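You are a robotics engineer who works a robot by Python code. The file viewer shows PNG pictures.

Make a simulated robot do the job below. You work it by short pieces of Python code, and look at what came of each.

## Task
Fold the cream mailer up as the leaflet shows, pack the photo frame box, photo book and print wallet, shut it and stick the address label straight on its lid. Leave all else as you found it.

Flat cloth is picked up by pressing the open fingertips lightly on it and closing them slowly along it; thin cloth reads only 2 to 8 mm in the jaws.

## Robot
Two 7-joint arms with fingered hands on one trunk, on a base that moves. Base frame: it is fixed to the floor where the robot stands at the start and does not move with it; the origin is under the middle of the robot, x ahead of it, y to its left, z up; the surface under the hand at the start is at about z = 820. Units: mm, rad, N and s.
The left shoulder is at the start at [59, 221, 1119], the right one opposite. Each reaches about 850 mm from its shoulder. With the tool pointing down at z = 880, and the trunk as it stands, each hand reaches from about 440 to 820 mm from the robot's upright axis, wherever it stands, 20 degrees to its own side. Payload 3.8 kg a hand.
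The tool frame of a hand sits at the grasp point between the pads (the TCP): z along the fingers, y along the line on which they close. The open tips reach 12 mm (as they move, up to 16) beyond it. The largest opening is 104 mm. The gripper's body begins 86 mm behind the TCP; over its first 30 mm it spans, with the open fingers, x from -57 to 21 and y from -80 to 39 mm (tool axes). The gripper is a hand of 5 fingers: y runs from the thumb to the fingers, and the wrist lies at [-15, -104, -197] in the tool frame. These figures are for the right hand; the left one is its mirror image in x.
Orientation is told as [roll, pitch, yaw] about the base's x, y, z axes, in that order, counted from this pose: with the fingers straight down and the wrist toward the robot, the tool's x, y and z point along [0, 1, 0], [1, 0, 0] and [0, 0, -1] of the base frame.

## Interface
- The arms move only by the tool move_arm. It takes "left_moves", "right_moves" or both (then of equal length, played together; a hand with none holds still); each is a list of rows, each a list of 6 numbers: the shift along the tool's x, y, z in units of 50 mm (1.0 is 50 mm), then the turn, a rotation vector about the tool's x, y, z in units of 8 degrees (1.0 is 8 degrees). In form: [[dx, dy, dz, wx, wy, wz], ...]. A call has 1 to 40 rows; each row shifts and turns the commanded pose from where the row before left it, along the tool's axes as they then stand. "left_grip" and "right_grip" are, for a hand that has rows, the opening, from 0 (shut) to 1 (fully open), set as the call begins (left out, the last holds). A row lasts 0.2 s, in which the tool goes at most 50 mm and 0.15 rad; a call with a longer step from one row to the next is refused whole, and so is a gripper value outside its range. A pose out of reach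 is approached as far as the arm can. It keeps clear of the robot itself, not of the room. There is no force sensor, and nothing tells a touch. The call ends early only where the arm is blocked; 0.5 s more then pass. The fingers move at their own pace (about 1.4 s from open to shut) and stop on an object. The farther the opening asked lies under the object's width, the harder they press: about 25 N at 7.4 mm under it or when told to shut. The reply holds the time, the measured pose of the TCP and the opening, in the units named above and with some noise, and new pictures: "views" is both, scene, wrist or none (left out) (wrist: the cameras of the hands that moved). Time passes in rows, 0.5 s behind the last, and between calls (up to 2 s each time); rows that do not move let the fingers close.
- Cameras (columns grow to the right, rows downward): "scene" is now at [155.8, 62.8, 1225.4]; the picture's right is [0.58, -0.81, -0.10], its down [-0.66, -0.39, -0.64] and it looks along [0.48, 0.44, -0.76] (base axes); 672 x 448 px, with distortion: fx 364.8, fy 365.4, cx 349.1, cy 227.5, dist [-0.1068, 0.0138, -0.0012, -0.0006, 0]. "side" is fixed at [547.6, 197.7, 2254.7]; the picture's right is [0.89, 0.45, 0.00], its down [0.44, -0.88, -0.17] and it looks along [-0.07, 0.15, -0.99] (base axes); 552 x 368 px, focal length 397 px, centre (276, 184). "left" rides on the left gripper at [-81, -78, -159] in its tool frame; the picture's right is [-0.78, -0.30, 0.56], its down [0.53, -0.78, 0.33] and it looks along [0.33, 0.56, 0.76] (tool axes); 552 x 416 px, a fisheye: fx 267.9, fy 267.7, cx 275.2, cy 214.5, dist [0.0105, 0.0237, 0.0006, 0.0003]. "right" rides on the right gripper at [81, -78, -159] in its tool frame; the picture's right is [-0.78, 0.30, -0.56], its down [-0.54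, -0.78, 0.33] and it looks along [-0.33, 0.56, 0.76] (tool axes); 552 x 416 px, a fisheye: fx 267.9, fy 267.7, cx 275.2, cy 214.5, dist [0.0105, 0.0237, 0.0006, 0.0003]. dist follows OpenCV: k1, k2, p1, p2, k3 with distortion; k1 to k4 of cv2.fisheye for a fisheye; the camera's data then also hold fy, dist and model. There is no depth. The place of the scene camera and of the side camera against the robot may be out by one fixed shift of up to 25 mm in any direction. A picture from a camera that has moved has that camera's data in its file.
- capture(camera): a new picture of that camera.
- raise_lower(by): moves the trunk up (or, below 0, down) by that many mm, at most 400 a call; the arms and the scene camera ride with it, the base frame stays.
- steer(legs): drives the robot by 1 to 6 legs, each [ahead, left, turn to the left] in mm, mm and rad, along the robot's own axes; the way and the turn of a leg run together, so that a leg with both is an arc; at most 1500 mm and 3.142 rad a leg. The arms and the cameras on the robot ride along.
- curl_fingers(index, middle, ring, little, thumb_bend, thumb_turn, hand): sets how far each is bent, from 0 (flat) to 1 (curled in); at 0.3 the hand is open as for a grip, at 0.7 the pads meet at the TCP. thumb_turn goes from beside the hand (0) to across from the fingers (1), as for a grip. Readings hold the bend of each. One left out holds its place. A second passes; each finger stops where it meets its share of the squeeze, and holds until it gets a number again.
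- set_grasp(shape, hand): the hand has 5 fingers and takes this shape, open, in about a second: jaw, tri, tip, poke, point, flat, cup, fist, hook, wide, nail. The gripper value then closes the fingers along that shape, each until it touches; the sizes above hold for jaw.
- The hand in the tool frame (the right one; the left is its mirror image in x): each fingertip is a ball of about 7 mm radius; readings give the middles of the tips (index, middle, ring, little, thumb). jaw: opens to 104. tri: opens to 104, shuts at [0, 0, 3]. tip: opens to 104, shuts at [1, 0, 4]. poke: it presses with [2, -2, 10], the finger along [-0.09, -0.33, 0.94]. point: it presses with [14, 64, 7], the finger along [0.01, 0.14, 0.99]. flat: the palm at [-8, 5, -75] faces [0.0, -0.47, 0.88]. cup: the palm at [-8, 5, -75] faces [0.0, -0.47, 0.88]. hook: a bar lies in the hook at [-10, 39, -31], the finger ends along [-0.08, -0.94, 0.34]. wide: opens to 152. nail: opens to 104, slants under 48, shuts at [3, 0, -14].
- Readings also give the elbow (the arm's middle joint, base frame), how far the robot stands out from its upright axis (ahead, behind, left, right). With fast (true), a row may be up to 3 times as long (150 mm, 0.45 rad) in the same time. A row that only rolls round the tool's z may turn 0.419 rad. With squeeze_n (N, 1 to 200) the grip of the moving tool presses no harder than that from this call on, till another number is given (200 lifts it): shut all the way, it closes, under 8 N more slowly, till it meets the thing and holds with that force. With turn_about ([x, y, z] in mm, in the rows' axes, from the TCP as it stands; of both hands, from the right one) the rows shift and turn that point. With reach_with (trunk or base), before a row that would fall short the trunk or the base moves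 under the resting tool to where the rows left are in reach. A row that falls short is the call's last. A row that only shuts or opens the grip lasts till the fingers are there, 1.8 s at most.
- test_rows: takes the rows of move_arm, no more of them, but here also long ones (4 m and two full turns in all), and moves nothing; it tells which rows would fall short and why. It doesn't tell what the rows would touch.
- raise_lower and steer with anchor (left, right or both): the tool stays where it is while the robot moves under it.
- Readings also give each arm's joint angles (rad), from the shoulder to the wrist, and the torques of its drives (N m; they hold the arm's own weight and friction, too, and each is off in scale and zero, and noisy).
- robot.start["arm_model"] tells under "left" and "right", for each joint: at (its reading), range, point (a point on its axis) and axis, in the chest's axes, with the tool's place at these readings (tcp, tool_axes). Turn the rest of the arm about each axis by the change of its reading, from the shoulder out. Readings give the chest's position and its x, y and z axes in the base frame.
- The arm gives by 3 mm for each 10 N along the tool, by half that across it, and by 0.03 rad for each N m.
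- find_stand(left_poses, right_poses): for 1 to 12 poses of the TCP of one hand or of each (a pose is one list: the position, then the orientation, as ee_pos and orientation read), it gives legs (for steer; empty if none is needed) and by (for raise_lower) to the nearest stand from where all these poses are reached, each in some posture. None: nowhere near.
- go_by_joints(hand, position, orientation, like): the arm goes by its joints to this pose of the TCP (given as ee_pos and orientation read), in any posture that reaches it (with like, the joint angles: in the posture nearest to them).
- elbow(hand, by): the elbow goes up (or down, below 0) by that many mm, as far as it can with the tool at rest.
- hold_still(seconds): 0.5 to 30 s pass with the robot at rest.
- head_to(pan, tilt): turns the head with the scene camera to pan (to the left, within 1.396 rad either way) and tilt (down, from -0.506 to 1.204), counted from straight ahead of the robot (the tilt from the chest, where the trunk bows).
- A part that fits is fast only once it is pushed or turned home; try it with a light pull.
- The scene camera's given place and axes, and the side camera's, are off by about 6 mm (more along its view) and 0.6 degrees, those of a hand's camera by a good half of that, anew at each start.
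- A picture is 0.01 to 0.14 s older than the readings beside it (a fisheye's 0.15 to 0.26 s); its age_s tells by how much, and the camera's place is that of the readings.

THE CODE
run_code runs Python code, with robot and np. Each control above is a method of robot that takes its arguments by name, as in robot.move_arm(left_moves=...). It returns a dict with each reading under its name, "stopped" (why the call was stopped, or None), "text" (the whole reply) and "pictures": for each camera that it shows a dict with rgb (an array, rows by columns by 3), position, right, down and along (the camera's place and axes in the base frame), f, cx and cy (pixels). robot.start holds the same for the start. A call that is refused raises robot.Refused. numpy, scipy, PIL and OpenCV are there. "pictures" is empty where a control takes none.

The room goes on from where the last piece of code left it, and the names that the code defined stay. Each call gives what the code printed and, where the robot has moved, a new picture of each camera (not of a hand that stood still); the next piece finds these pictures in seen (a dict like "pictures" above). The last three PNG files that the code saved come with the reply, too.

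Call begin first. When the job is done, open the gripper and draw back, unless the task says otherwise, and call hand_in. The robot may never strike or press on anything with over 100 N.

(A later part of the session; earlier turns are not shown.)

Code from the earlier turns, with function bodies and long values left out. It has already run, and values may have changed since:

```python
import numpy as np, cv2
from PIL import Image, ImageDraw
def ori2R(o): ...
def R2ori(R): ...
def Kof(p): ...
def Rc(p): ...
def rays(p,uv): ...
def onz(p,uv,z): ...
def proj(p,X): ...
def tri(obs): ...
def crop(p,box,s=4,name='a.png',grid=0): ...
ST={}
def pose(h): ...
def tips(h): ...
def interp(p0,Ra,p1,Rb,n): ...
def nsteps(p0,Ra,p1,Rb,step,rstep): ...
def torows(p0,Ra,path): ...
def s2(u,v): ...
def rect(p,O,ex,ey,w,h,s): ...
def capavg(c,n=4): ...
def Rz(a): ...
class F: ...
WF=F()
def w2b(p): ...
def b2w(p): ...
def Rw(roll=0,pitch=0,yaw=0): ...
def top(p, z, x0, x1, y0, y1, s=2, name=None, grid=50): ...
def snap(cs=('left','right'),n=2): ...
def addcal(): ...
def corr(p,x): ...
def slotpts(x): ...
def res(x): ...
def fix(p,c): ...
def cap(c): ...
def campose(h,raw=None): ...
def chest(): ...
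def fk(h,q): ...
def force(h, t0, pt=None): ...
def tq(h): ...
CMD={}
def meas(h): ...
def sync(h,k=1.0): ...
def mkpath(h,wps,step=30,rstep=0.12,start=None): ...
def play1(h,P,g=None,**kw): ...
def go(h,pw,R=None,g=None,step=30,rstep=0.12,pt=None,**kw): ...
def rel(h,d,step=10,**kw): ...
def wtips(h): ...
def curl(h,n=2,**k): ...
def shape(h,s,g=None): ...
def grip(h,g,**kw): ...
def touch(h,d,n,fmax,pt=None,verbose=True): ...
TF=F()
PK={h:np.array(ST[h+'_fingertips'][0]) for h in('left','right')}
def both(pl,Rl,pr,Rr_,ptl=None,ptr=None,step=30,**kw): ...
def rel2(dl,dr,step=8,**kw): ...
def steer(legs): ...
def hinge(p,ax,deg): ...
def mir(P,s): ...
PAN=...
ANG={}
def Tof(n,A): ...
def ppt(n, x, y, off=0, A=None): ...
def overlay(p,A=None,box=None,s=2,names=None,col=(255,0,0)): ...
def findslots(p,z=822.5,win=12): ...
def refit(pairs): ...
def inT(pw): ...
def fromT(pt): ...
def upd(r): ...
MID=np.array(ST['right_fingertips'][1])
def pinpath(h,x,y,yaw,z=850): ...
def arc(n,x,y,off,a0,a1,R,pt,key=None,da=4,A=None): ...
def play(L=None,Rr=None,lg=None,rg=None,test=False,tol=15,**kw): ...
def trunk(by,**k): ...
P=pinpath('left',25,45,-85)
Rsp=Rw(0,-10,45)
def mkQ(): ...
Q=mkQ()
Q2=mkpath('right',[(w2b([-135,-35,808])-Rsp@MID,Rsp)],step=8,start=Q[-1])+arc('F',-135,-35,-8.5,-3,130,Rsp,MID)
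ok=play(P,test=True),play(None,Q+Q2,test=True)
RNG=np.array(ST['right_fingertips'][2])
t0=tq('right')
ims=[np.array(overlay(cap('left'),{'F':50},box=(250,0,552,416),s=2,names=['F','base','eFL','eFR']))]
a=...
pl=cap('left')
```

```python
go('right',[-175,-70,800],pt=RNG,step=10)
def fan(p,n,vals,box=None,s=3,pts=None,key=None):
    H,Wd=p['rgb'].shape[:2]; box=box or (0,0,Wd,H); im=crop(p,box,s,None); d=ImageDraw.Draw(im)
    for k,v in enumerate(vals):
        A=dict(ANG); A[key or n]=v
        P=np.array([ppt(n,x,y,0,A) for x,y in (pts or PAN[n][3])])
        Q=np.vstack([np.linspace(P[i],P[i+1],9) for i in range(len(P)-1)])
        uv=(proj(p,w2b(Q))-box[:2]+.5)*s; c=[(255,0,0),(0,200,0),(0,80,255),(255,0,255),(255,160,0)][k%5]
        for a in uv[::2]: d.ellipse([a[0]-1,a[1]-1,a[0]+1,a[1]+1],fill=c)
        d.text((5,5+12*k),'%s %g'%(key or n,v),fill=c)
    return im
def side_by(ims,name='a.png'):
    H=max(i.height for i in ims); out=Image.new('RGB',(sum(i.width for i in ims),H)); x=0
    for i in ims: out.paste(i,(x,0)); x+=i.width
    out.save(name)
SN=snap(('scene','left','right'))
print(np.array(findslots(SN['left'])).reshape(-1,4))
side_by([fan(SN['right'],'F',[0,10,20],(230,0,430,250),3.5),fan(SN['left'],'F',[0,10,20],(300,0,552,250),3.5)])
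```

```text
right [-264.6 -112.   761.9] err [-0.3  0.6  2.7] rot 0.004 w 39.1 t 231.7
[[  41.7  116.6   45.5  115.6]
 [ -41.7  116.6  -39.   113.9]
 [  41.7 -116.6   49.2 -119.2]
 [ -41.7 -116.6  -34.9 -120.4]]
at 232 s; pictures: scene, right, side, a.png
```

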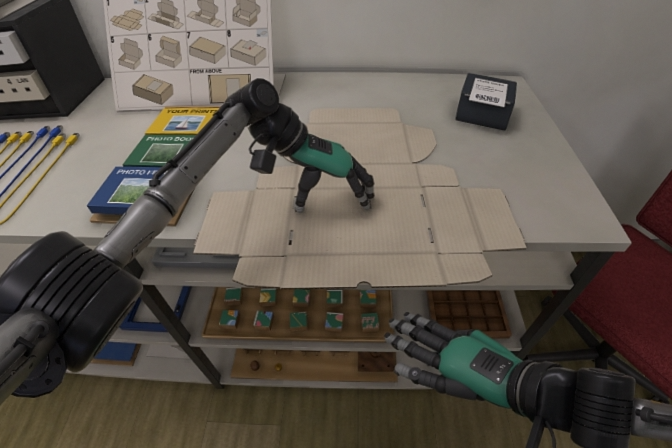

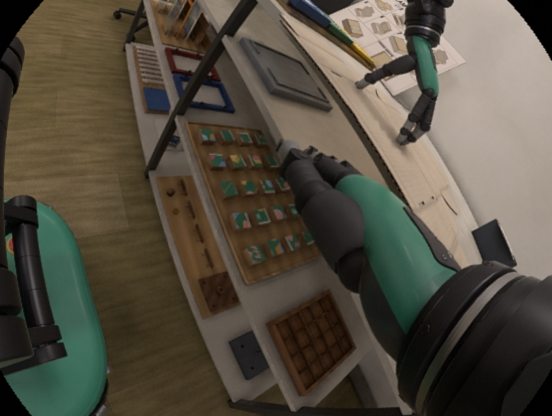

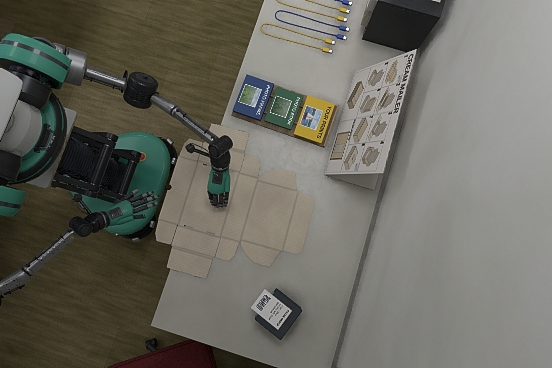

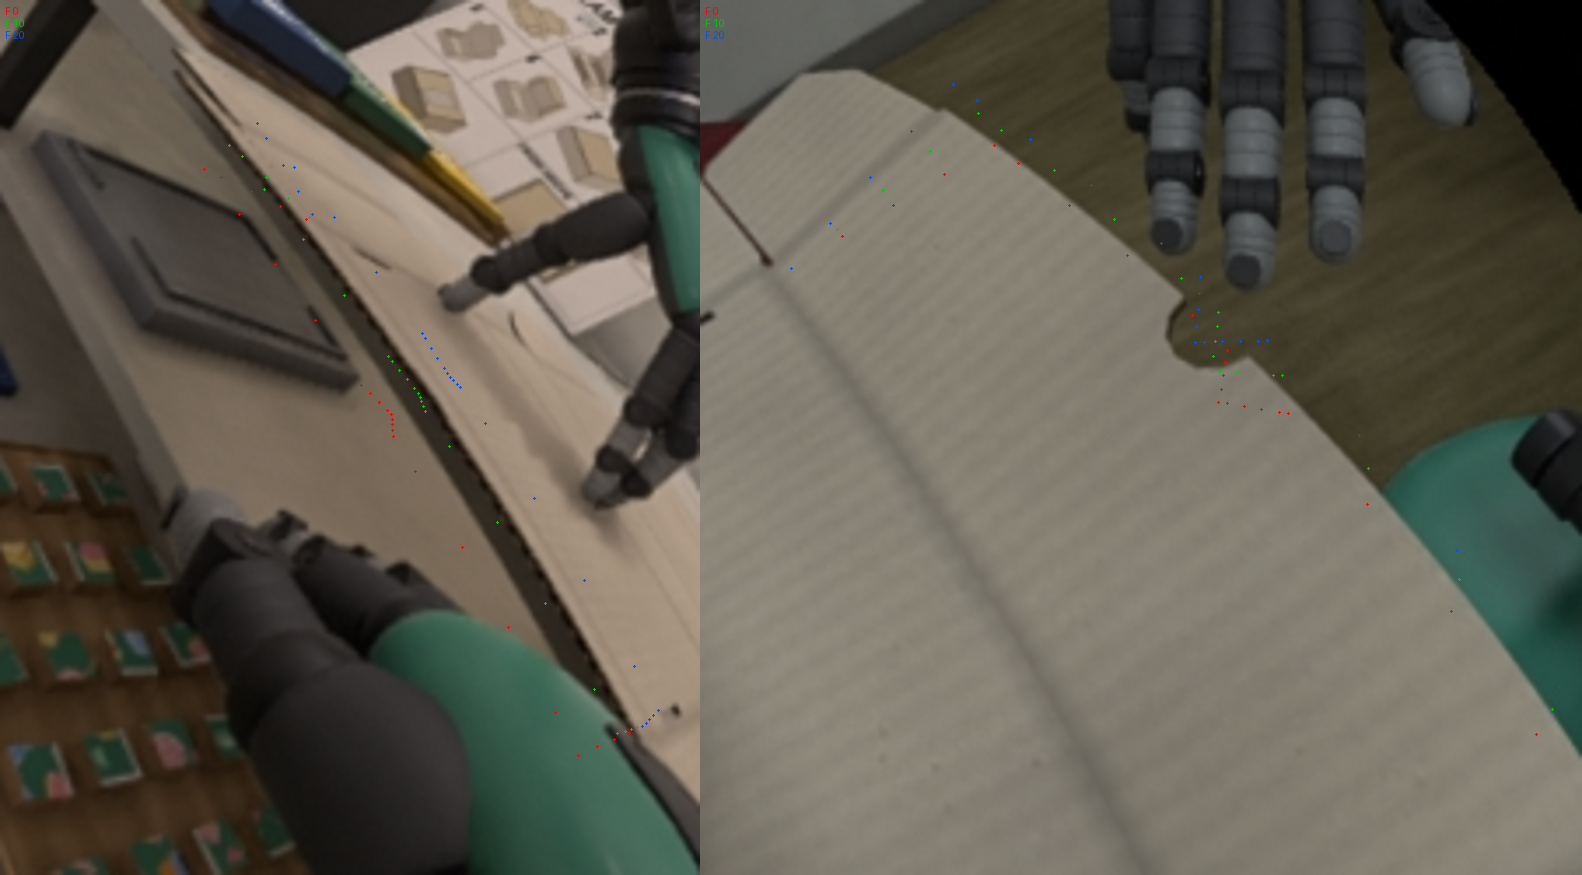

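```python
refit(findslots(SN['left'])); ANG['F']=12
go('right',[-185,-90,850],pt=RNG); go('right',[-60,-230,900],Rw(0,-5,50),pt=RNG)
rel('left',[0,0,60],step=20)
go('left',[-40,120,930],Rw(0,0,-50),free=True)
steer([[95,0,0]])
print(b2w(ST['robot x, y, heading'][:2]+[0]))
shape('left','poke'); shape('right','flat')
curl('right',n=3,thumb_bend=1.0,thumb_turn=0.75); print(ST['right_bend'],ST['right_fingertips'])
IDX=np.array(ST['right_fingertips'][0])
Rb=Rw(0,0,80)
Q=mkpath('right',[(w2b([140,-235,870])-Rb@IDX,Rb),(w2b([140,-225,834])-Rb@IDX,Rb)])
Q2=mkpath('right',[(w2b([140,-100,834])-Rb@IDX,Rb)],start=Q[-1])+arc('B',140,-100,-8,15,120,lambda a:Rw(0,0,80+min(a,80)/80*15),IDX)
print(play(None,Q+Q2,test=True))
```

```text
shift [ 5.2 -2.5] turn 0.0167 res 0.8 4
right [-272.9 -131.5  811. ] err [ 2.1 -0.4  1.8] rot 0.004 w 39.1 t 235.4
right [-148.8 -280.9  869.2] err [-1.5  1.8  1.7] rot 0.005 w 39.1 t 237.3
left [ 20.2  46.3 890.9] err [-0.4 -0.9  2.4] rot 0.005 w 97.0 t 238.4
left [-41.6 120.7 930.1] err [-1.6  0.7  0.1] rot 0.006 w 97.0 t 240.2
[-239.4, 175.0, 0.18]
[-491.4   22.     0. ]
[0.0, 0.0, 0.0, 0.0, 0.97, 0.06] [[12.0, 95.9, -24.4], [-10.8, 105.5, -20.2], [-32.8, 97.6, -23.6], [-55.6, 76.0, -35.7], [39.6, 41.0, -48.2]]
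right hand would fall short: row 4, 5 (row 4: the arm is stretched; short by 16.0 mm and 0.035 rad; another posture of the arm reaches the last pose; with reach_with the robot looks for a place from which the rows are in reach)
right fingertips at the last pose, as now bent (base frame): [[320.0, 161.0, 879.0], [339.0, 177.0, 875.0], [363.0, 176.0, 879.0], [390.0, 161.0, 891.0], [309.0, 101.0, 903.0]]
False
at 249 s; pictures: scene, right, left, side
```

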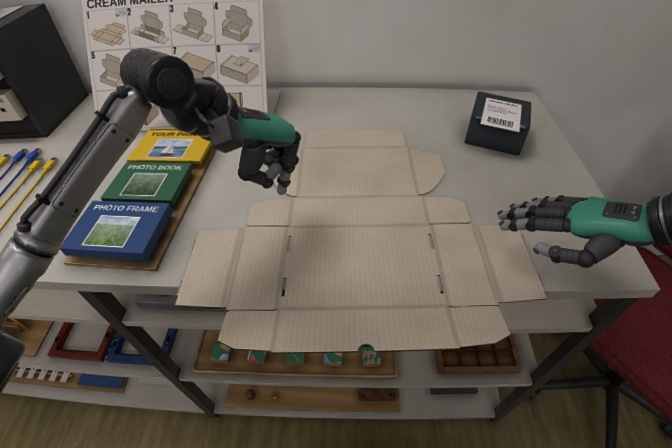

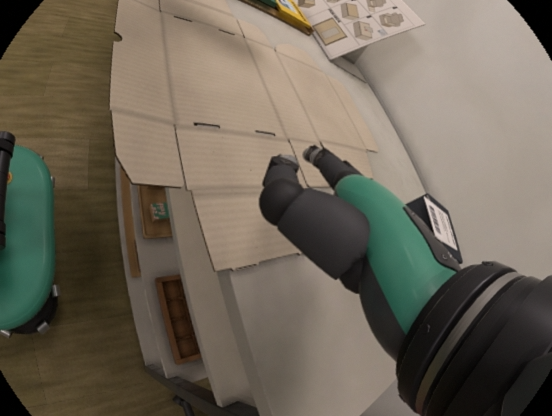

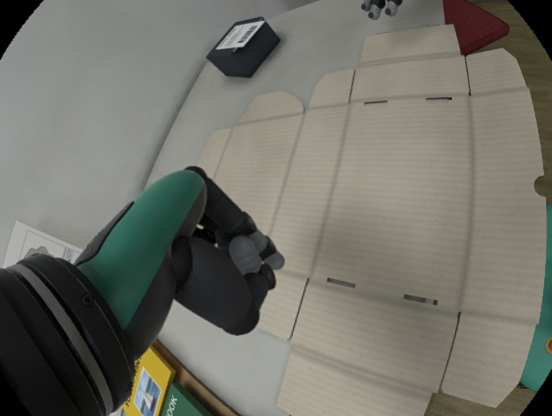

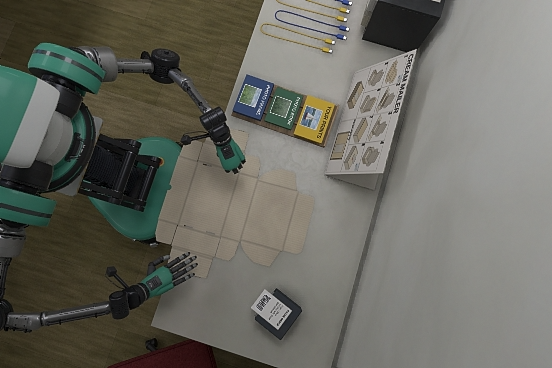

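```python
curl('right',n=3,thumb_bend=0.0,thumb_turn=0.3); print(ST['right_bend'],ST['right_fingertips'])
rel('right',[60,0,40],step=30)
trunk(-40)
steer([[15,-40,0]])
IDX=np.array(ST['right_fingertips'][0]); print(wtips('right'))
Q=mkpath('right',[(w2b([140,-235,870])-Rb@IDX,Rb),(w2b([140,-225,834])-Rb@IDX,Rb)])
Q2=mkpath('right',[(w2b([140,-100,834])-Rb@IDX,Rb)],start=Q[-1])+arc('B',140,-100,-8,15,120,lambda a:Rw(0,0,80+min(a,80)/80*15),IDX)
PK['left']=np.array(ST['left_fingertips'][0]); Rl=Rw(0,0,-50)
P=mkpath('left',[(w2b([-132,30,870])-Rl@PK['left'],Rl)])
P2=mkpath('left',[(w2b([-132,30,810])-Rl@PK['left'],Rl)],start=P[-1])
ok=play(P+P2,test=True),play(None,Q+Q2,test=True); print(ok)
if all(ok):
    play(P,Q,free=True); print(wtips('right'),wtips('left')[0])
```

```text
[0.0, 0.0, 0.0, 0.0, 0.04, 0.3] [[12.0, 95.9, -24.4], [-10.8, 105.5, -20.2], [-32.8, 97.6, -23.6], [-55.6, 76.0, -35.7], [91.0, -65.3, -51.9]]
right [   9.6 -283.3  909.5] err [-0.4 -0.5  1.4] rot 0.002 w 166.5 t 253.1
[-219.8, 178.3, 1123.9] [0.9691, 0.175, -0.1738] [-198.0, 259.0]
[-215.5, 138.5, 0.182]
[[  74.1 -242.9  902.3]
 [  97.9 -249.9  899. ]
 [ 109.5 -270.3  901.8]
 [ 112.5 -302.3  912. ]
 [ -91.2 -317.1  915.4]]
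left hand would fall short: row 7 (row 7: joint 4 at its end (1 is at the shoulder); short by 6.0 mm and 0.0 rad; another posture of the arm reaches the last pose; with reach_with the robot looks for a place from which the rows are in reach)
left fingertips at the last pose, as now bent (base frame): [[110.0, 253.0, 810.0], [114.0, 265.0, 860.0], [122.0, 279.0, 868.0], [129.0, 289.0, 875.0], [106.0, 252.0, 854.0]]
(False, True)
at 256 s; pictures: scene, right, left, side
```

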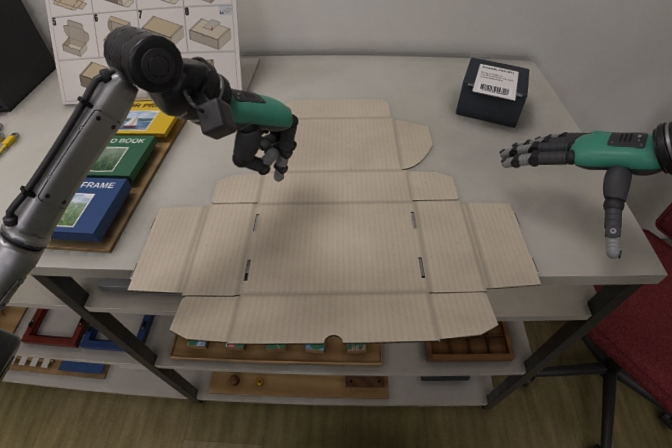

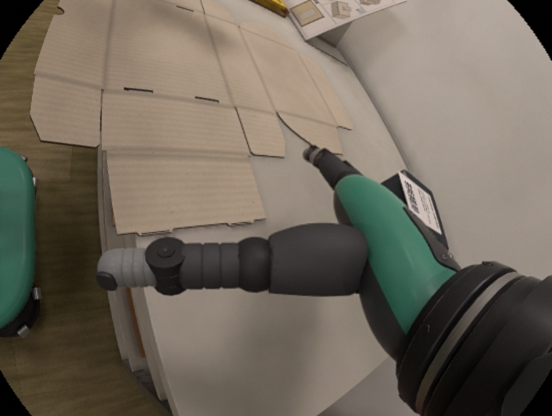

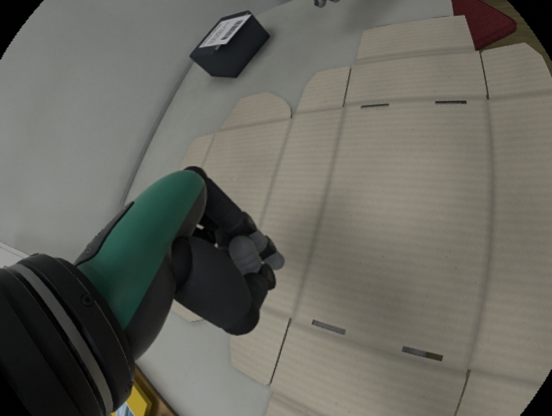

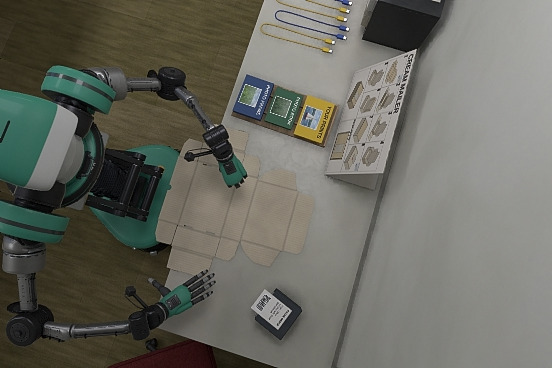

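```python
Rl=Rw(0,0,-80)
P=mkpath('left',[(w2b([-132,25,860])-Rl@PK['left'],Rl)])
play(P,Q,free=True); print(wtips('right'),wtips('left')[0])
go('left',[-133,25,843],pt=PK['left'],step=8)
go('left',[-133,25,828],pt=PK['left'],step=3)
a=cap('right')
go('left',[-131,25,814],pt=PK['left'],step=3)
upd(robot.hold_still(seconds=0.5)); b=cap('right')
side_by([crop(a,(100,20,420,280),2.2,None),crop(b,(100,20,420,280),2.2,None)])
```

```text
left [-131.2   26.1  864.1] err [-1.  -0.   1.2] rot 0.004 w 0.2 t 257.6
right [ 135.4 -320.8  810.4] err [0.2 0.8 0.8] rot 0.005 w 166.5 t 257.6
[[ 140.  -224.2  834.7]
 [ 164.1 -218.7  830.7]
 [ 184.4 -230.3  834.2]
 [ 203.1 -255.5  846.4]
 [  34.2 -369.4  861.8]] [-133.    25.   861.2]
left [-132.4   27.   844.5] err [-1.2  0.9 -1.4] rot 0.001 w 0.2 t 258.5
left [-130.4   28.1  830.2] err [ 0.8  2.  -0.7] rot 0.003 w 0.2 t 259.9
left [-129.3   27.   817.3] err [-0.1  0.8  0.4] rot 0.003 w 0.2 t 261.3
at 262 s; pictures: scene, right, left, side, a.png
```

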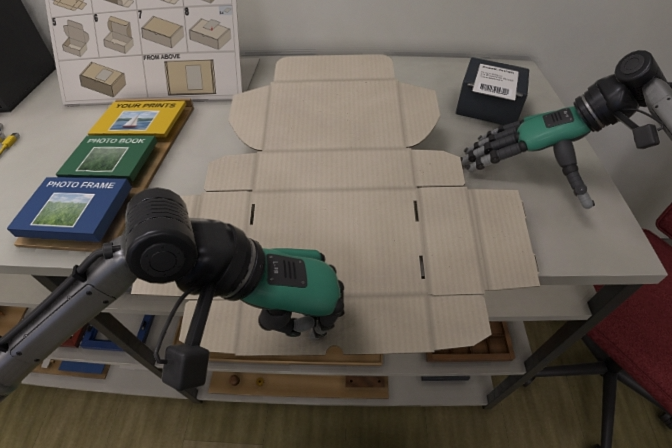

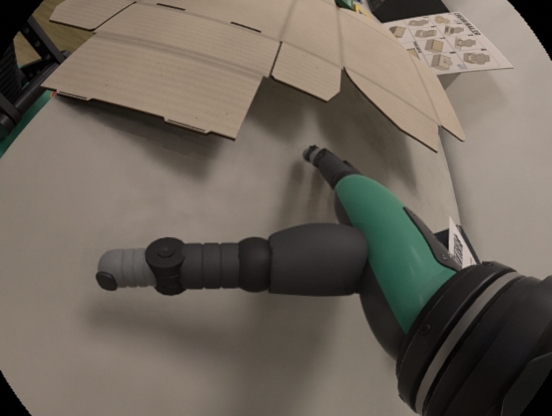

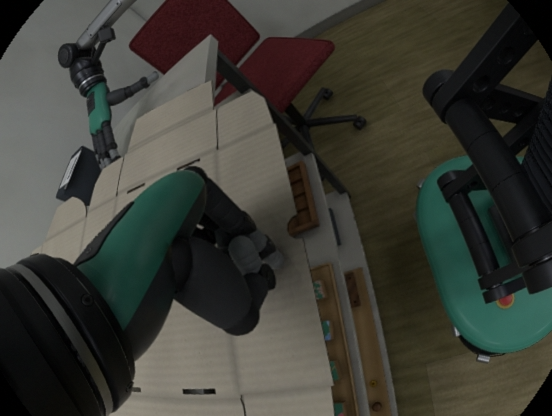

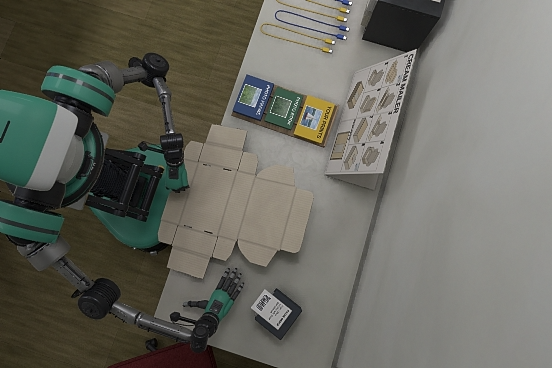

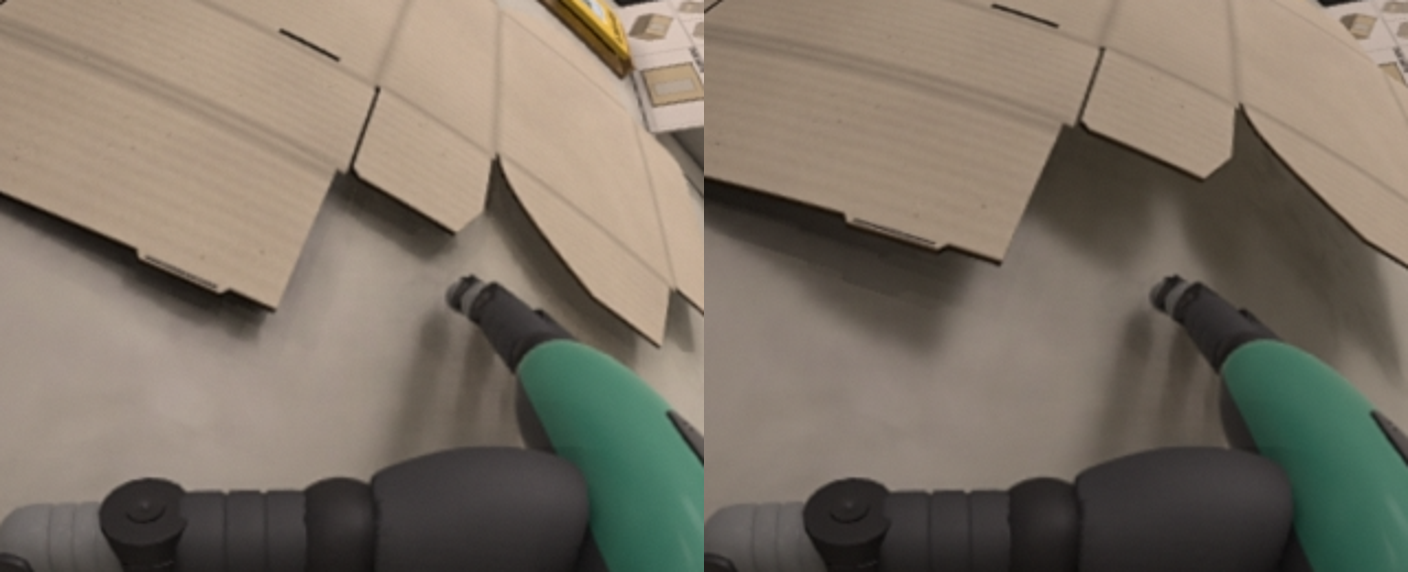

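```python
def ony(p,uv,ax,val):
    d=rays(p,[uv])[0]@Rz(WF.a); o=b2w(p['position']); return o+d*(val-o[ax])/d[ax]
print(ony(b,(326.5,101.5),1,-194),ony(b,(272,75),1,-194))
Rb=Rw(0,-6,80)
go('right',[140,-200,833],Rb,pt=IDX,step=10)
go('right',[140,-135,833],pt=IDX,step=6)
print(wtips('right'))
```

```text
[ 126.5 -194.   868.4] [  75.8 -194.   859.1]
right [ 135.1 -293.7  798.9] err [-0.6 -0.2  0.2] rot 0.004 w 166.5 t 263.1
right [ 136.2 -229.8  799.1] err [ 0.5 -1.3  0.4] rot 0.004 w 165.9 t 265.8
[[ 140.7 -136.2  833.1]
 [ 164.9 -130.4  829.8]
 [ 185.2 -142.3  832.4]
 [ 203.6 -168.6  842.2]
 [  34.9 -280.8  844.3]]
at 266 s; pictures: scene, right, side
```

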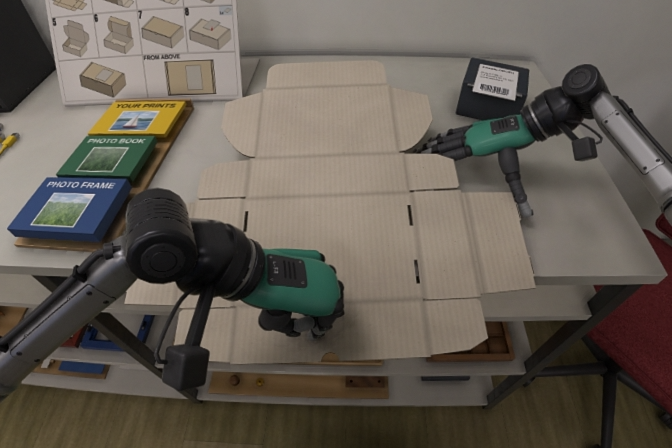

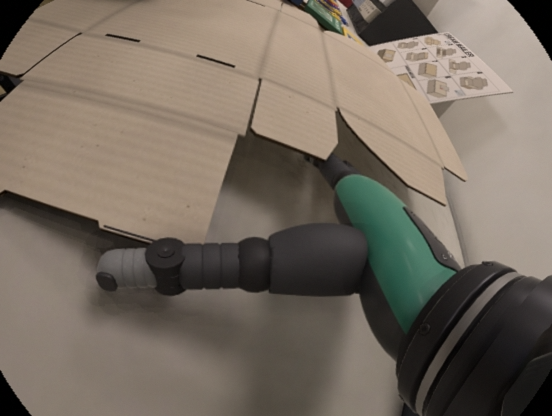

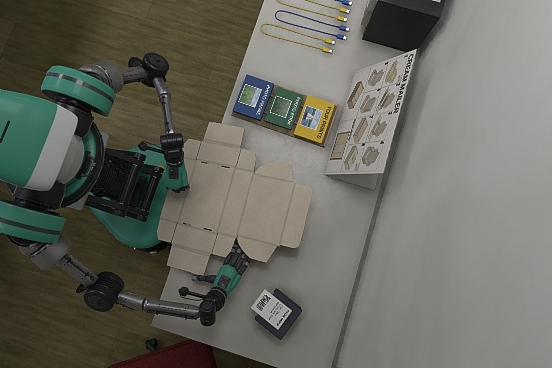

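```python
rel('right',[0,-6,0],step=3)
go('left',[-133,25,850],pt=PK['left'],step=4)
go('left',[-110,90,900],pt=PK['left'],step=20)
curl('right',n=2,thumb_bend=0.0,thumb_turn=0.1); print(ST['right_fingertips'])
SN=snap(('scene','left','right'))
top(SN['scene'],824,-170,400,-300,300,1.6,'a.png');
```

```text
right [ 137.3 -235.9  797.8] err [ 1.6 -1.4 -0.9] rot 0.004 w 166.3 t 266.9
left [-132.5   26.2  853.2] err [-1.3  0.   0.3] rot 0.003 w 0.2 t 269.3
left [-109.3   90.2  902.9] err [-1.2 -0.9 -0. ] rot 0.003 w 0.2 t 270.9
[[11.1, 96.4, -24.6], [-10.8, 105.5, -20.2], [-32.0, 97.8, -23.3], [-55.6, 76.0, -35.7], [103.2, -53.3, -76.7]]
at 273 s; pictures: scene, right, left, side, a.png
```

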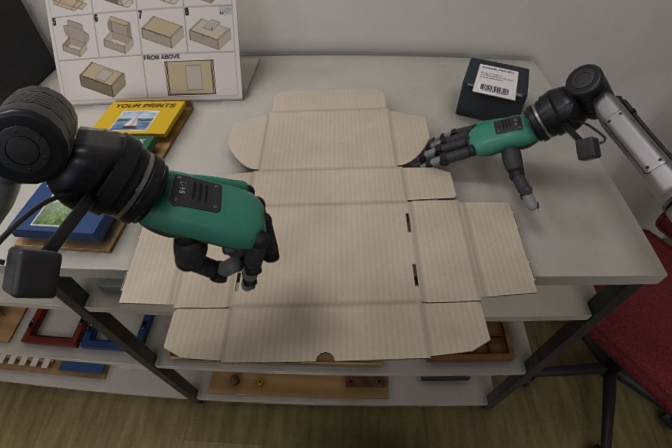

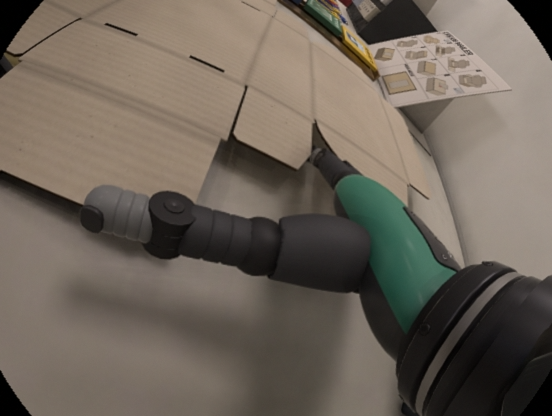

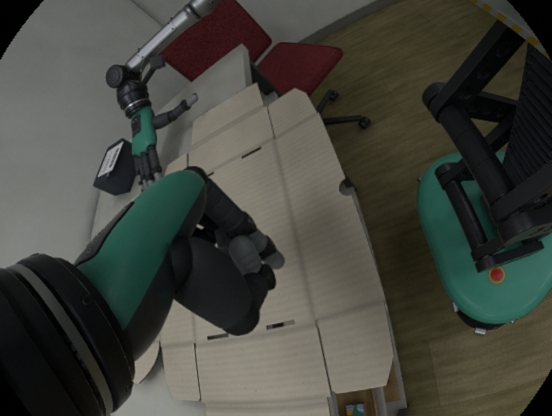

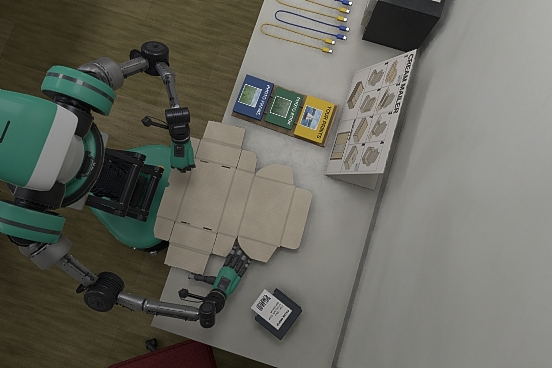

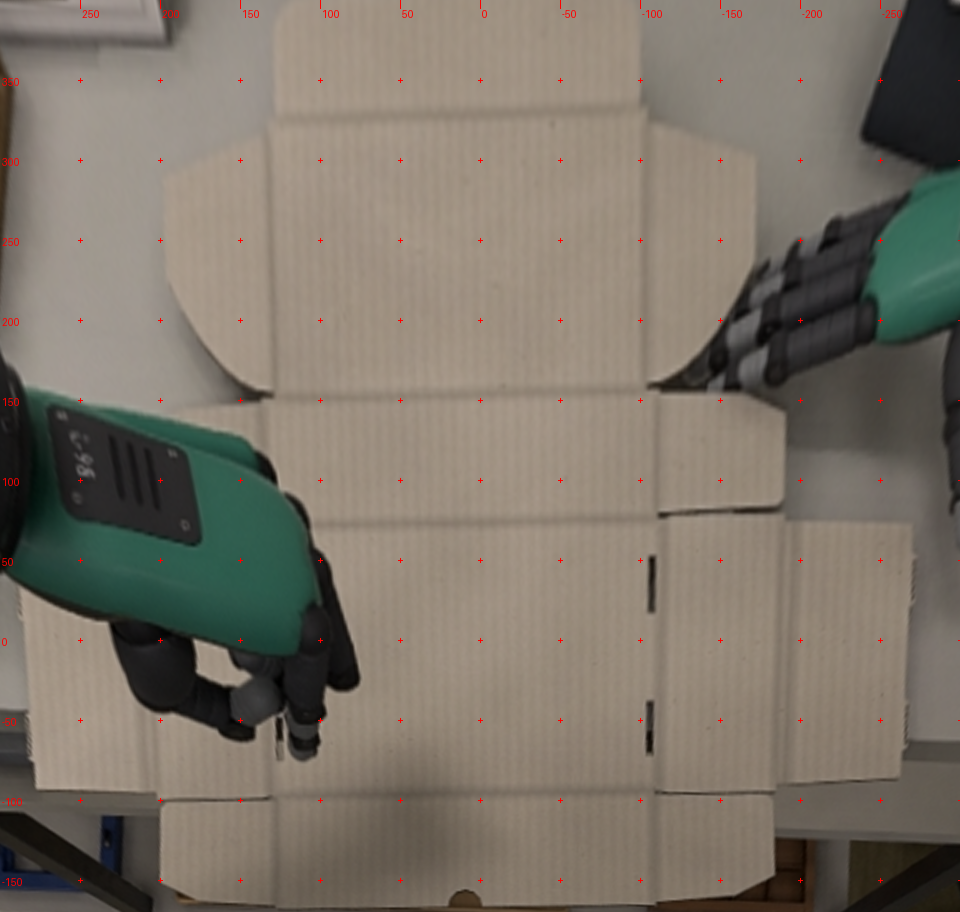

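```python
Rl=Rw(0,-15,-25)
go('left',[22,-40,865],Rl,pt=PK['left'],free=True)
go('left',[22,-40,842],pt=PK['left'],step=8,free=True)
go('left',[22,-40,834],pt=PK['left'],step=4)
touch('left',[0,0,-2],10,13,pt=PK['left'])
SN=snap(('scene','left','right'))
for c in SN: print(c,np.array(findslots(SN[c],win=24)).reshape(-1,4))
```

```text
left [ 22.6 -37.8 867.2] err [ 1.2 -0.3 -0.4] rot 0.006 w 0.2 t 275.4
left [ 20.9 -39.1 844.8] err [-0.5 -1.6  0.2] rot 0.003 w 0.2 t 276.5
left [ 20.  -38.4 835.5] err [-1.5 -0.9 -1.1] rot 0.002 w 0.2 t 277.6
0 cmd [ 21.5 -37.5 834.6] e [-0.6 -0.2 -0.8] F [-1.8  1.3  0.8] tips [ -2.1  -0.3   3.   -6.4  -3.  -40.7]
1 cmd [ 21.5 -37.5 832.6] e [0.1 0.6 0.7] F [-0.9  0.9 -0.9] tips [ -2.1  -0.3   3.   -6.4  -3.  -40.7]
2 cmd [ 21.5 -37.5 830.6] e [0.4 0.6 2.7] F [-1.5  1.  -2.7] tips [ -2.1  -0.3   3.   -6.4  -3.  -40.7]
3 cmd [ 21.5 -37.5 828.6] e [-0.2  0.8  4.6] F [-0.4  1.9 -5.4] tips [ -2.2   1.4   3.5  -6.4  -3.  -40.7]
4 cmd [ 21.5 -37.5 826.6] e [ 0.9 -0.5  5.5] F [ 0.2  0.2 -8.2] tips [ -3.1  -2.1   2.7  -5.9  -4.  -40.9]
5 cmd [ 21.5 -37.5 824.6] e [-0.  -0.5  8. ] F [-2.3  0.1 -9.5] tips [ -0.7  -1.    3.8  -5.9  -4.  -40.9]
6 cmd [ 21.5 -37.5 822.6] e [-0.2 -0.4  9.8] F [ -0.3  -1.3 -15. ] tips [ -0.7  -1.    3.8  -5.9  -4.  -40.9]
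scene [[  41.7 -116.6   29.2 -103.2]]
left [[  41.7 -116.6   29.5 -103.1]
 [ -41.7 -116.6  -54.9 -105.3]]
right [[  41.7 -116.6   29.5 -102.3]
 [ -41.7 -116.6  -53.9 -104.3]]
at 283 s; pictures: scene, left, side
```

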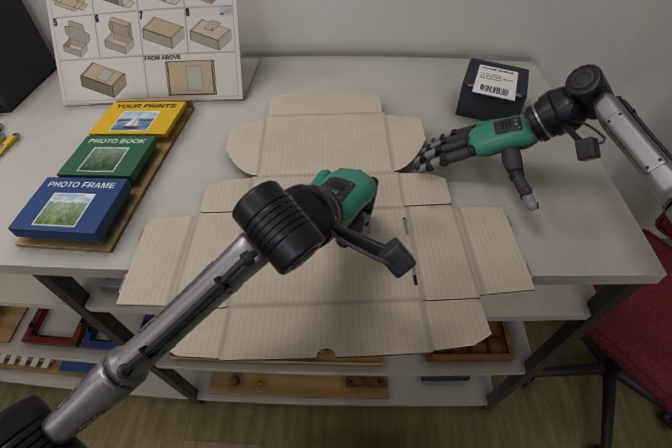

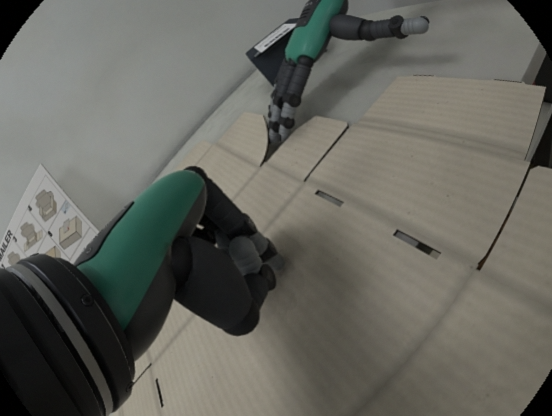

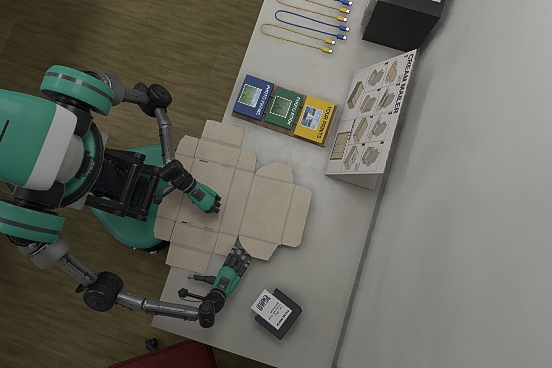

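```python
refit(findslots(SN['left'],win=24)+findslots(SN['right'],win=24))
print(wtips('right'),wtips('left')[0],fromT([-187,0,820]))
t0=tq('right')
go('right',[143,-102,835],Rw(0,-6,82),pt=IDX,step=5); print(force('right',t0,IDX))
RB=lambda a:Rw(0,-6,82+min(max(a-20,0),60)/60*12)
play(None,arc('B',143,-102,-8,20,45,RB,IDX,da=3)); print(force('right',t0,IDX),wtips('right'))
ANG['B']=45
overlay(cap('left'),box=(130,0,552,300),s=3).save('a.png')
```

```text
shift [-15.4  12.8] turn 0.0254 res 0.8 4
[[ 151.8 -158.   831.9]
 [ 175.8 -152.4  827.6]
 [ 195.4 -165.5  830.3]
 [ 213.4 -192.   841.3]
 [  31.  -289.6  869.7]] [ 34.  -53.6 829.3] [-34.1  -7.1 820. ]
right [ 143.3 -198.8  800.6] err [ 1.4 -3.3 -0.1] rot 0.008 w 168.9 t 285.6
[ 0.2  4.6 -0.3]
right [ 138.7 -196.5  824.5] err [ 1.8 -1.2 -2.5] rot 0.021 w 167.3 t 287.9
[-4.2  3.4  2.7] [[ 132.8 -102.6  856.8]
 [ 160.6  -98.6  847.8]
 [ 179.4 -106.4  853.7]
 [ 199.3 -128.1  866.9]
 [  31.8 -249.3  896.3]]
at 288 s; pictures: scene, right, side, a.png
```

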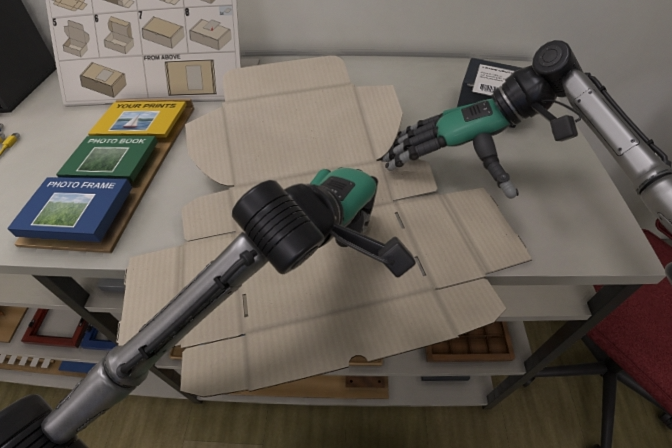

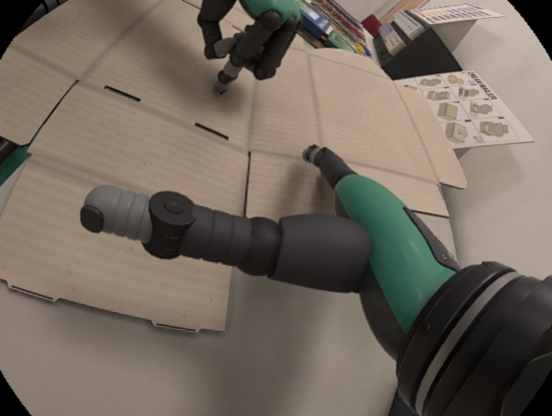

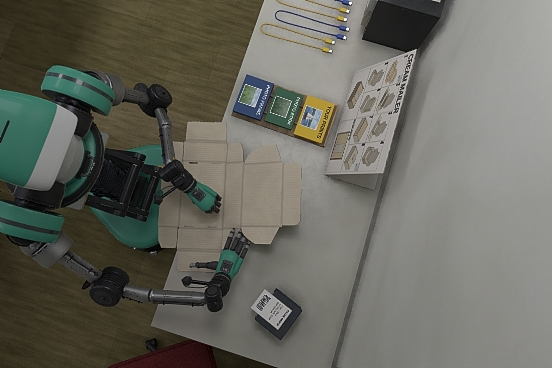

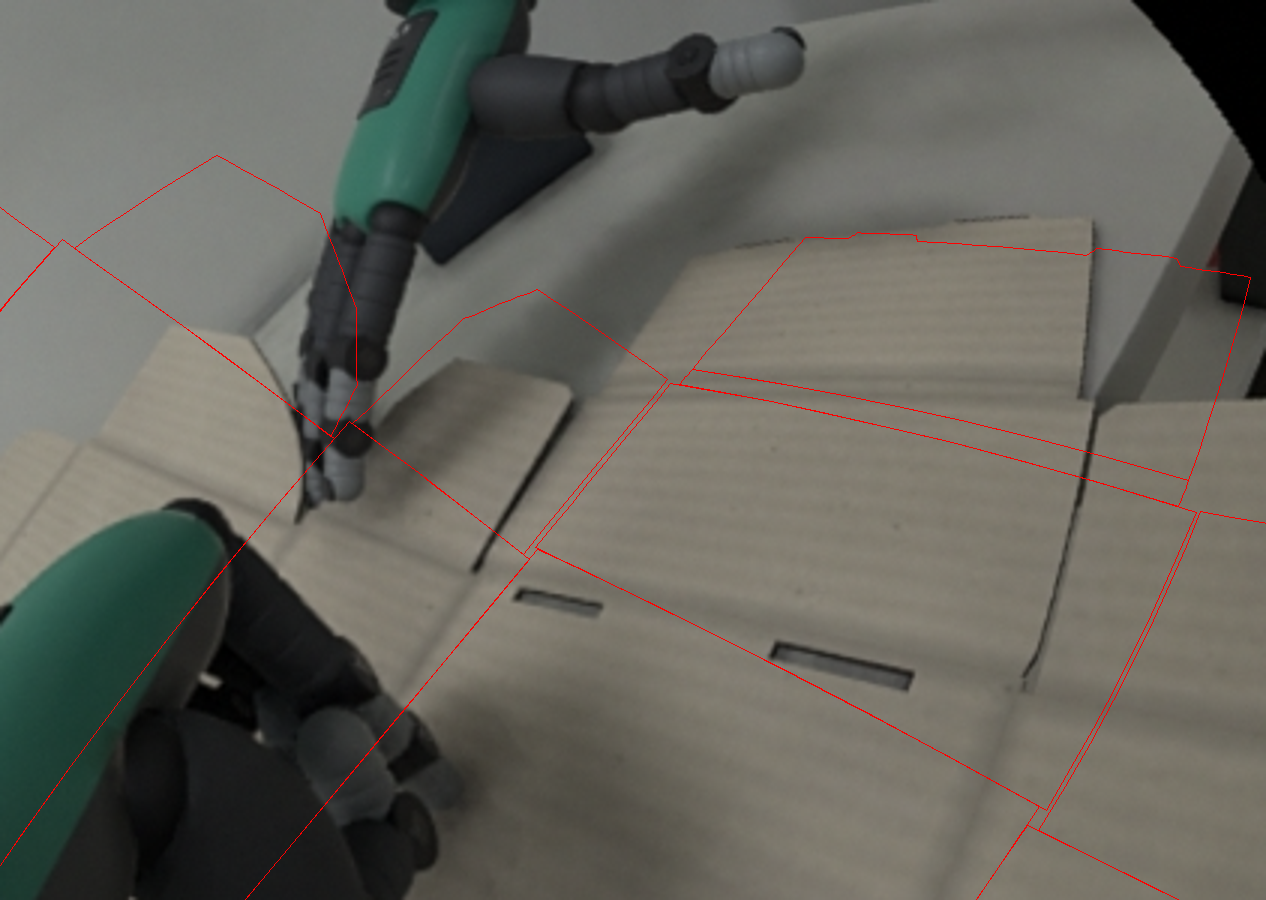

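```python
def turn_about(pt,th):
    c=w2b([pt[0],pt[1],0]); WF.o=c+Rz(th)@(WF.o-c); WF.a+=th
turn_about(wtips('left')[0],0.19)
SN=snap(('scene','left','right'))
for c in SN: print(c,np.array(findslots(SN[c],win=16)).reshape(-1,4))
refit(findslots(SN['left'],win=16)+findslots(SN['right'],win=16)+findslots(SN['scene'],win=16))
print(wtips('right'),wtips('left')[0],fromT([-187,-200,820]),fromT([-187,200,820]))
ANG['B']=12
overlay(SN['left'],box=(130,0,552,300),s=3).save('a.png')
overlay(SN['scene'],box=(100,30,600,420),s=2.4).save('b.png')
```

```text
scene [[ -41.7  116.6  -46.7  118.9]
 [  41.7 -116.6   41.9 -112. ]
 [ -41.7 -116.6  -41.4 -114.1]]
left [[  41.7 -116.6   43.9 -113.7]
 [ -41.7 -116.6  -41.  -115.9]]
right [[  41.7 -116.6   41.7 -113.9]
 [ -41.7 -116.6  -41.  -115.5]]
shift [-2.1  2.5] turn 0.0235 res 1.5 7
[[ 120.3 -125.5  856.8]
 [ 149.  -126.1  849. ]
 [ 164.9 -138.8  854.2]
 [ 180.  -164.6  866.9]
 [  -9.4 -247.5  896.3]] [ 36.1 -54.8 829.2] [ -76.1 -189.3  820. ] [ 31.7 195.9 820. ]
at 288 s; pictures: scene, side, a.png, b.png
```

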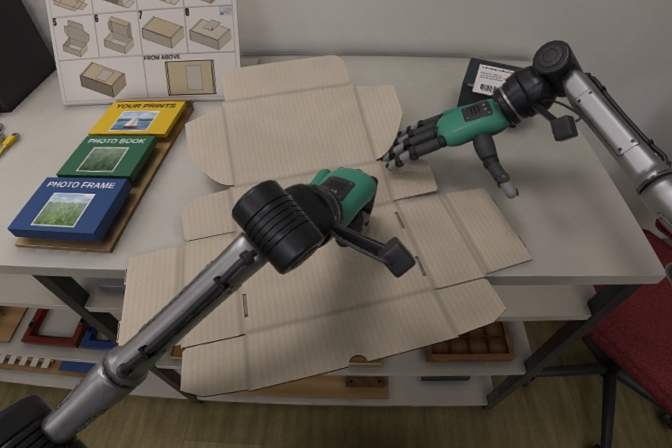

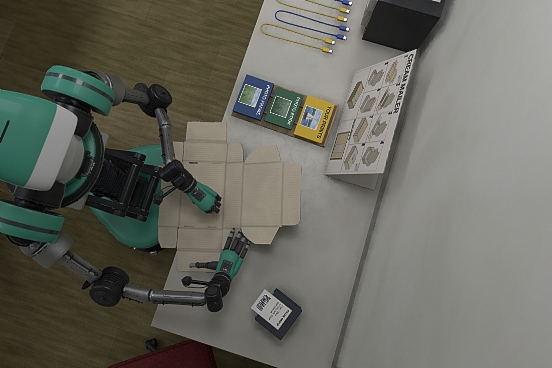

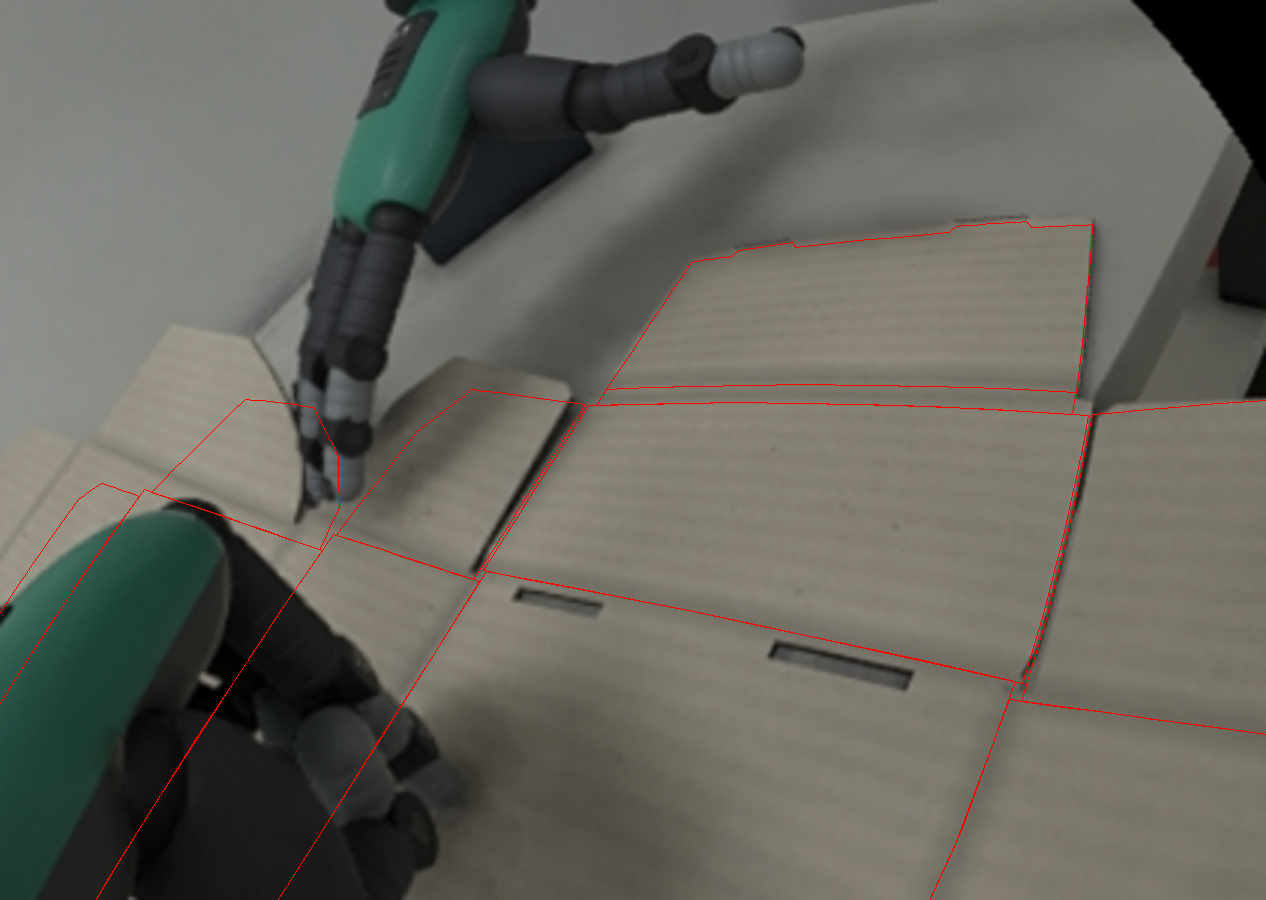

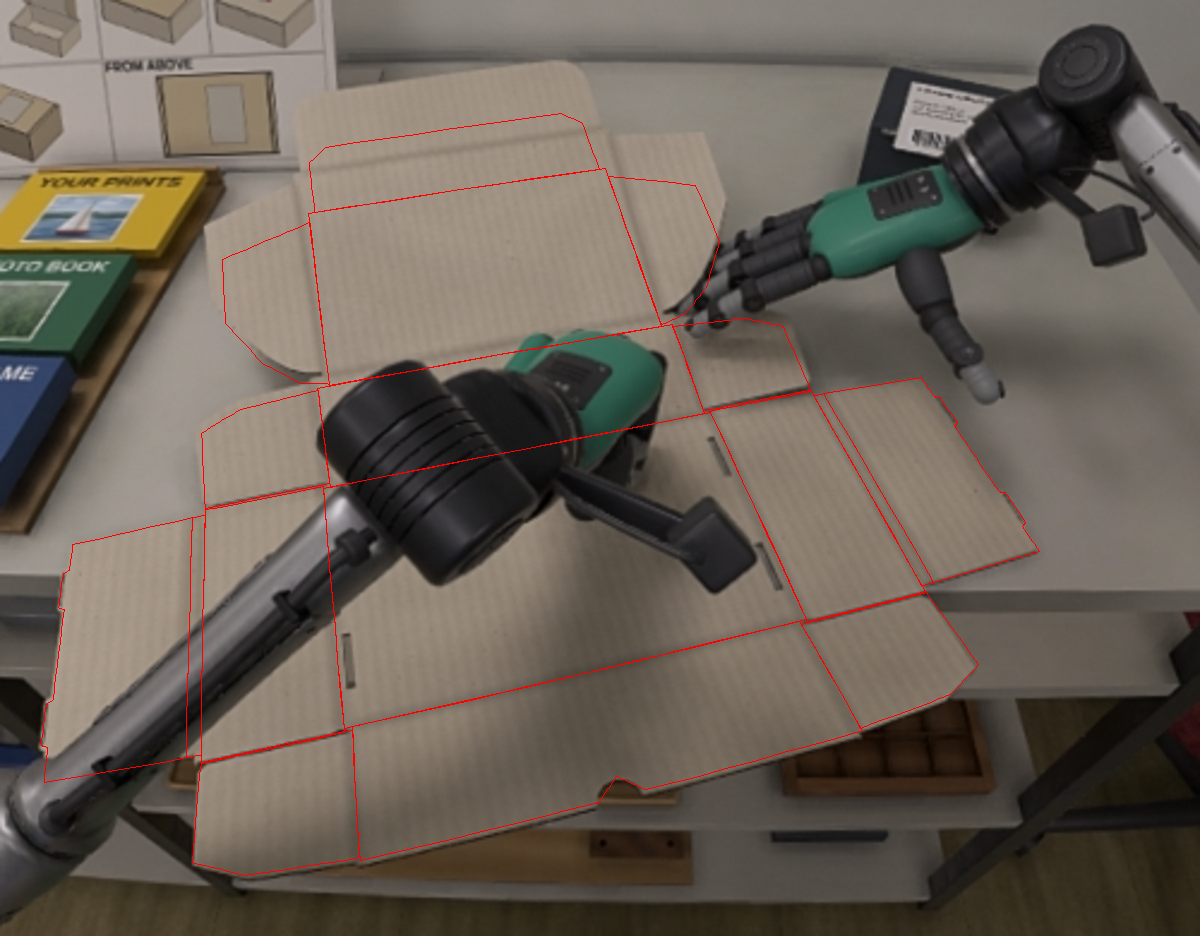

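```python
d=CMD['right'][1][:,1]@Rz(WF.a); d[2]=0; d/=np.linalg.norm(d)
rel('right',-d*45+[0,0,-5],step=5); rel('right',-d*45+[0,0,5],step=15); ANG['B']=0
rel('right',[-30,0,50],step=20,free=True)
shape('right','poke'); upd(robot.hold_still(seconds=1.5)); PK['right']=np.array(ST['right_fingertips'][0])
rel('left',[0,0,5.5],step=3)
SN=snap(('scene','left','right')); refit(findslots(SN['left'])+findslots(SN['right'])+findslots(SN['scene']))
go('right',[92,-240,880],Rw(0,0,5),pt=PK['right'],free=True)
go('right',[92,-240,840],pt=PK['right'],step=10,free=True); go('right',[92,-240,832],pt=PK['right'],free=True)
touch('right',[0,0,-1.2],8,1.5,pt=PK['right'])
print(WF.a-TF.a,inT([0,0,0]),inT(wtips('left')[0]))
overlay(cap('right'),s=2).save('a.png')
```

```text
right [  93.  -261.3  821.3] err [-0.2 -1.  -0.7] rot 0.005 w 167.3 t 291.6
right [  81.  -303.3  827.5] err [-0.3  0.4  0.5] rot 0.005 w 167.3 t 292.9
right [  50.6 -304.5  877.4] err [-0.7 -0.7  0.4] rot 0.007 w 167.3 t 294.0
left [ 36.9 -55.4 832.2] err [ 0.4 -0.7  4.1] rot 0.006 w 0.2 t 297.8
shift [-5.3  2.9] turn -0.0133 res 0.7 6
right [ 110.8 -242.5  875.1] err [ 2.2  0.4 -0.8] rot 0.004 w 0.2 t 301.1
right [ 109.4 -242.7  836.4] err [0.9 0.3 0.5] rot 0.005 w 0.2 t 302.6
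right [ 109.3 -242.8  827.3] err [ 0.8  0.2 -0.6] rot 0.004 w 0.2 t 303.2
0 cmd [ 108.8 -242.8  826.6] e [ 0.5  0.2 -0.5] F [ 0.6  0.5 -0.3] tips [  4.4 -16.2  -4.1  14.7  10.9 -39.4]
1 cmd [ 108.8 -242.8  825.4] e [ 0.8  0.7 -0.8] F [ 0.8  0.4 -0.5] tips [  4.4 -16.2  -4.1  14.7  10.9 -39.4]
2 cmd [ 108.8 -242.8  824.2] e [ 0.5 -0.2 -0.4] F [ 1.3  0.5 -1. ] tips [  6.1 -17.6  -5.8  14.7  10.9 -39.4]
3 cmd [ 108.8 -242.8  823. ] e [-0.9  0.1  1.9] F [ 1.1  0.2 -4.4] tips [  4.7 -13.5  -3.2  15.1  11.6 -39.1]
0.25973871954025196 [-170.6    4.2    0. ] [-125.2  -40.8  829.9]
at 306 s; pictures: scene, right, side, a.png
```

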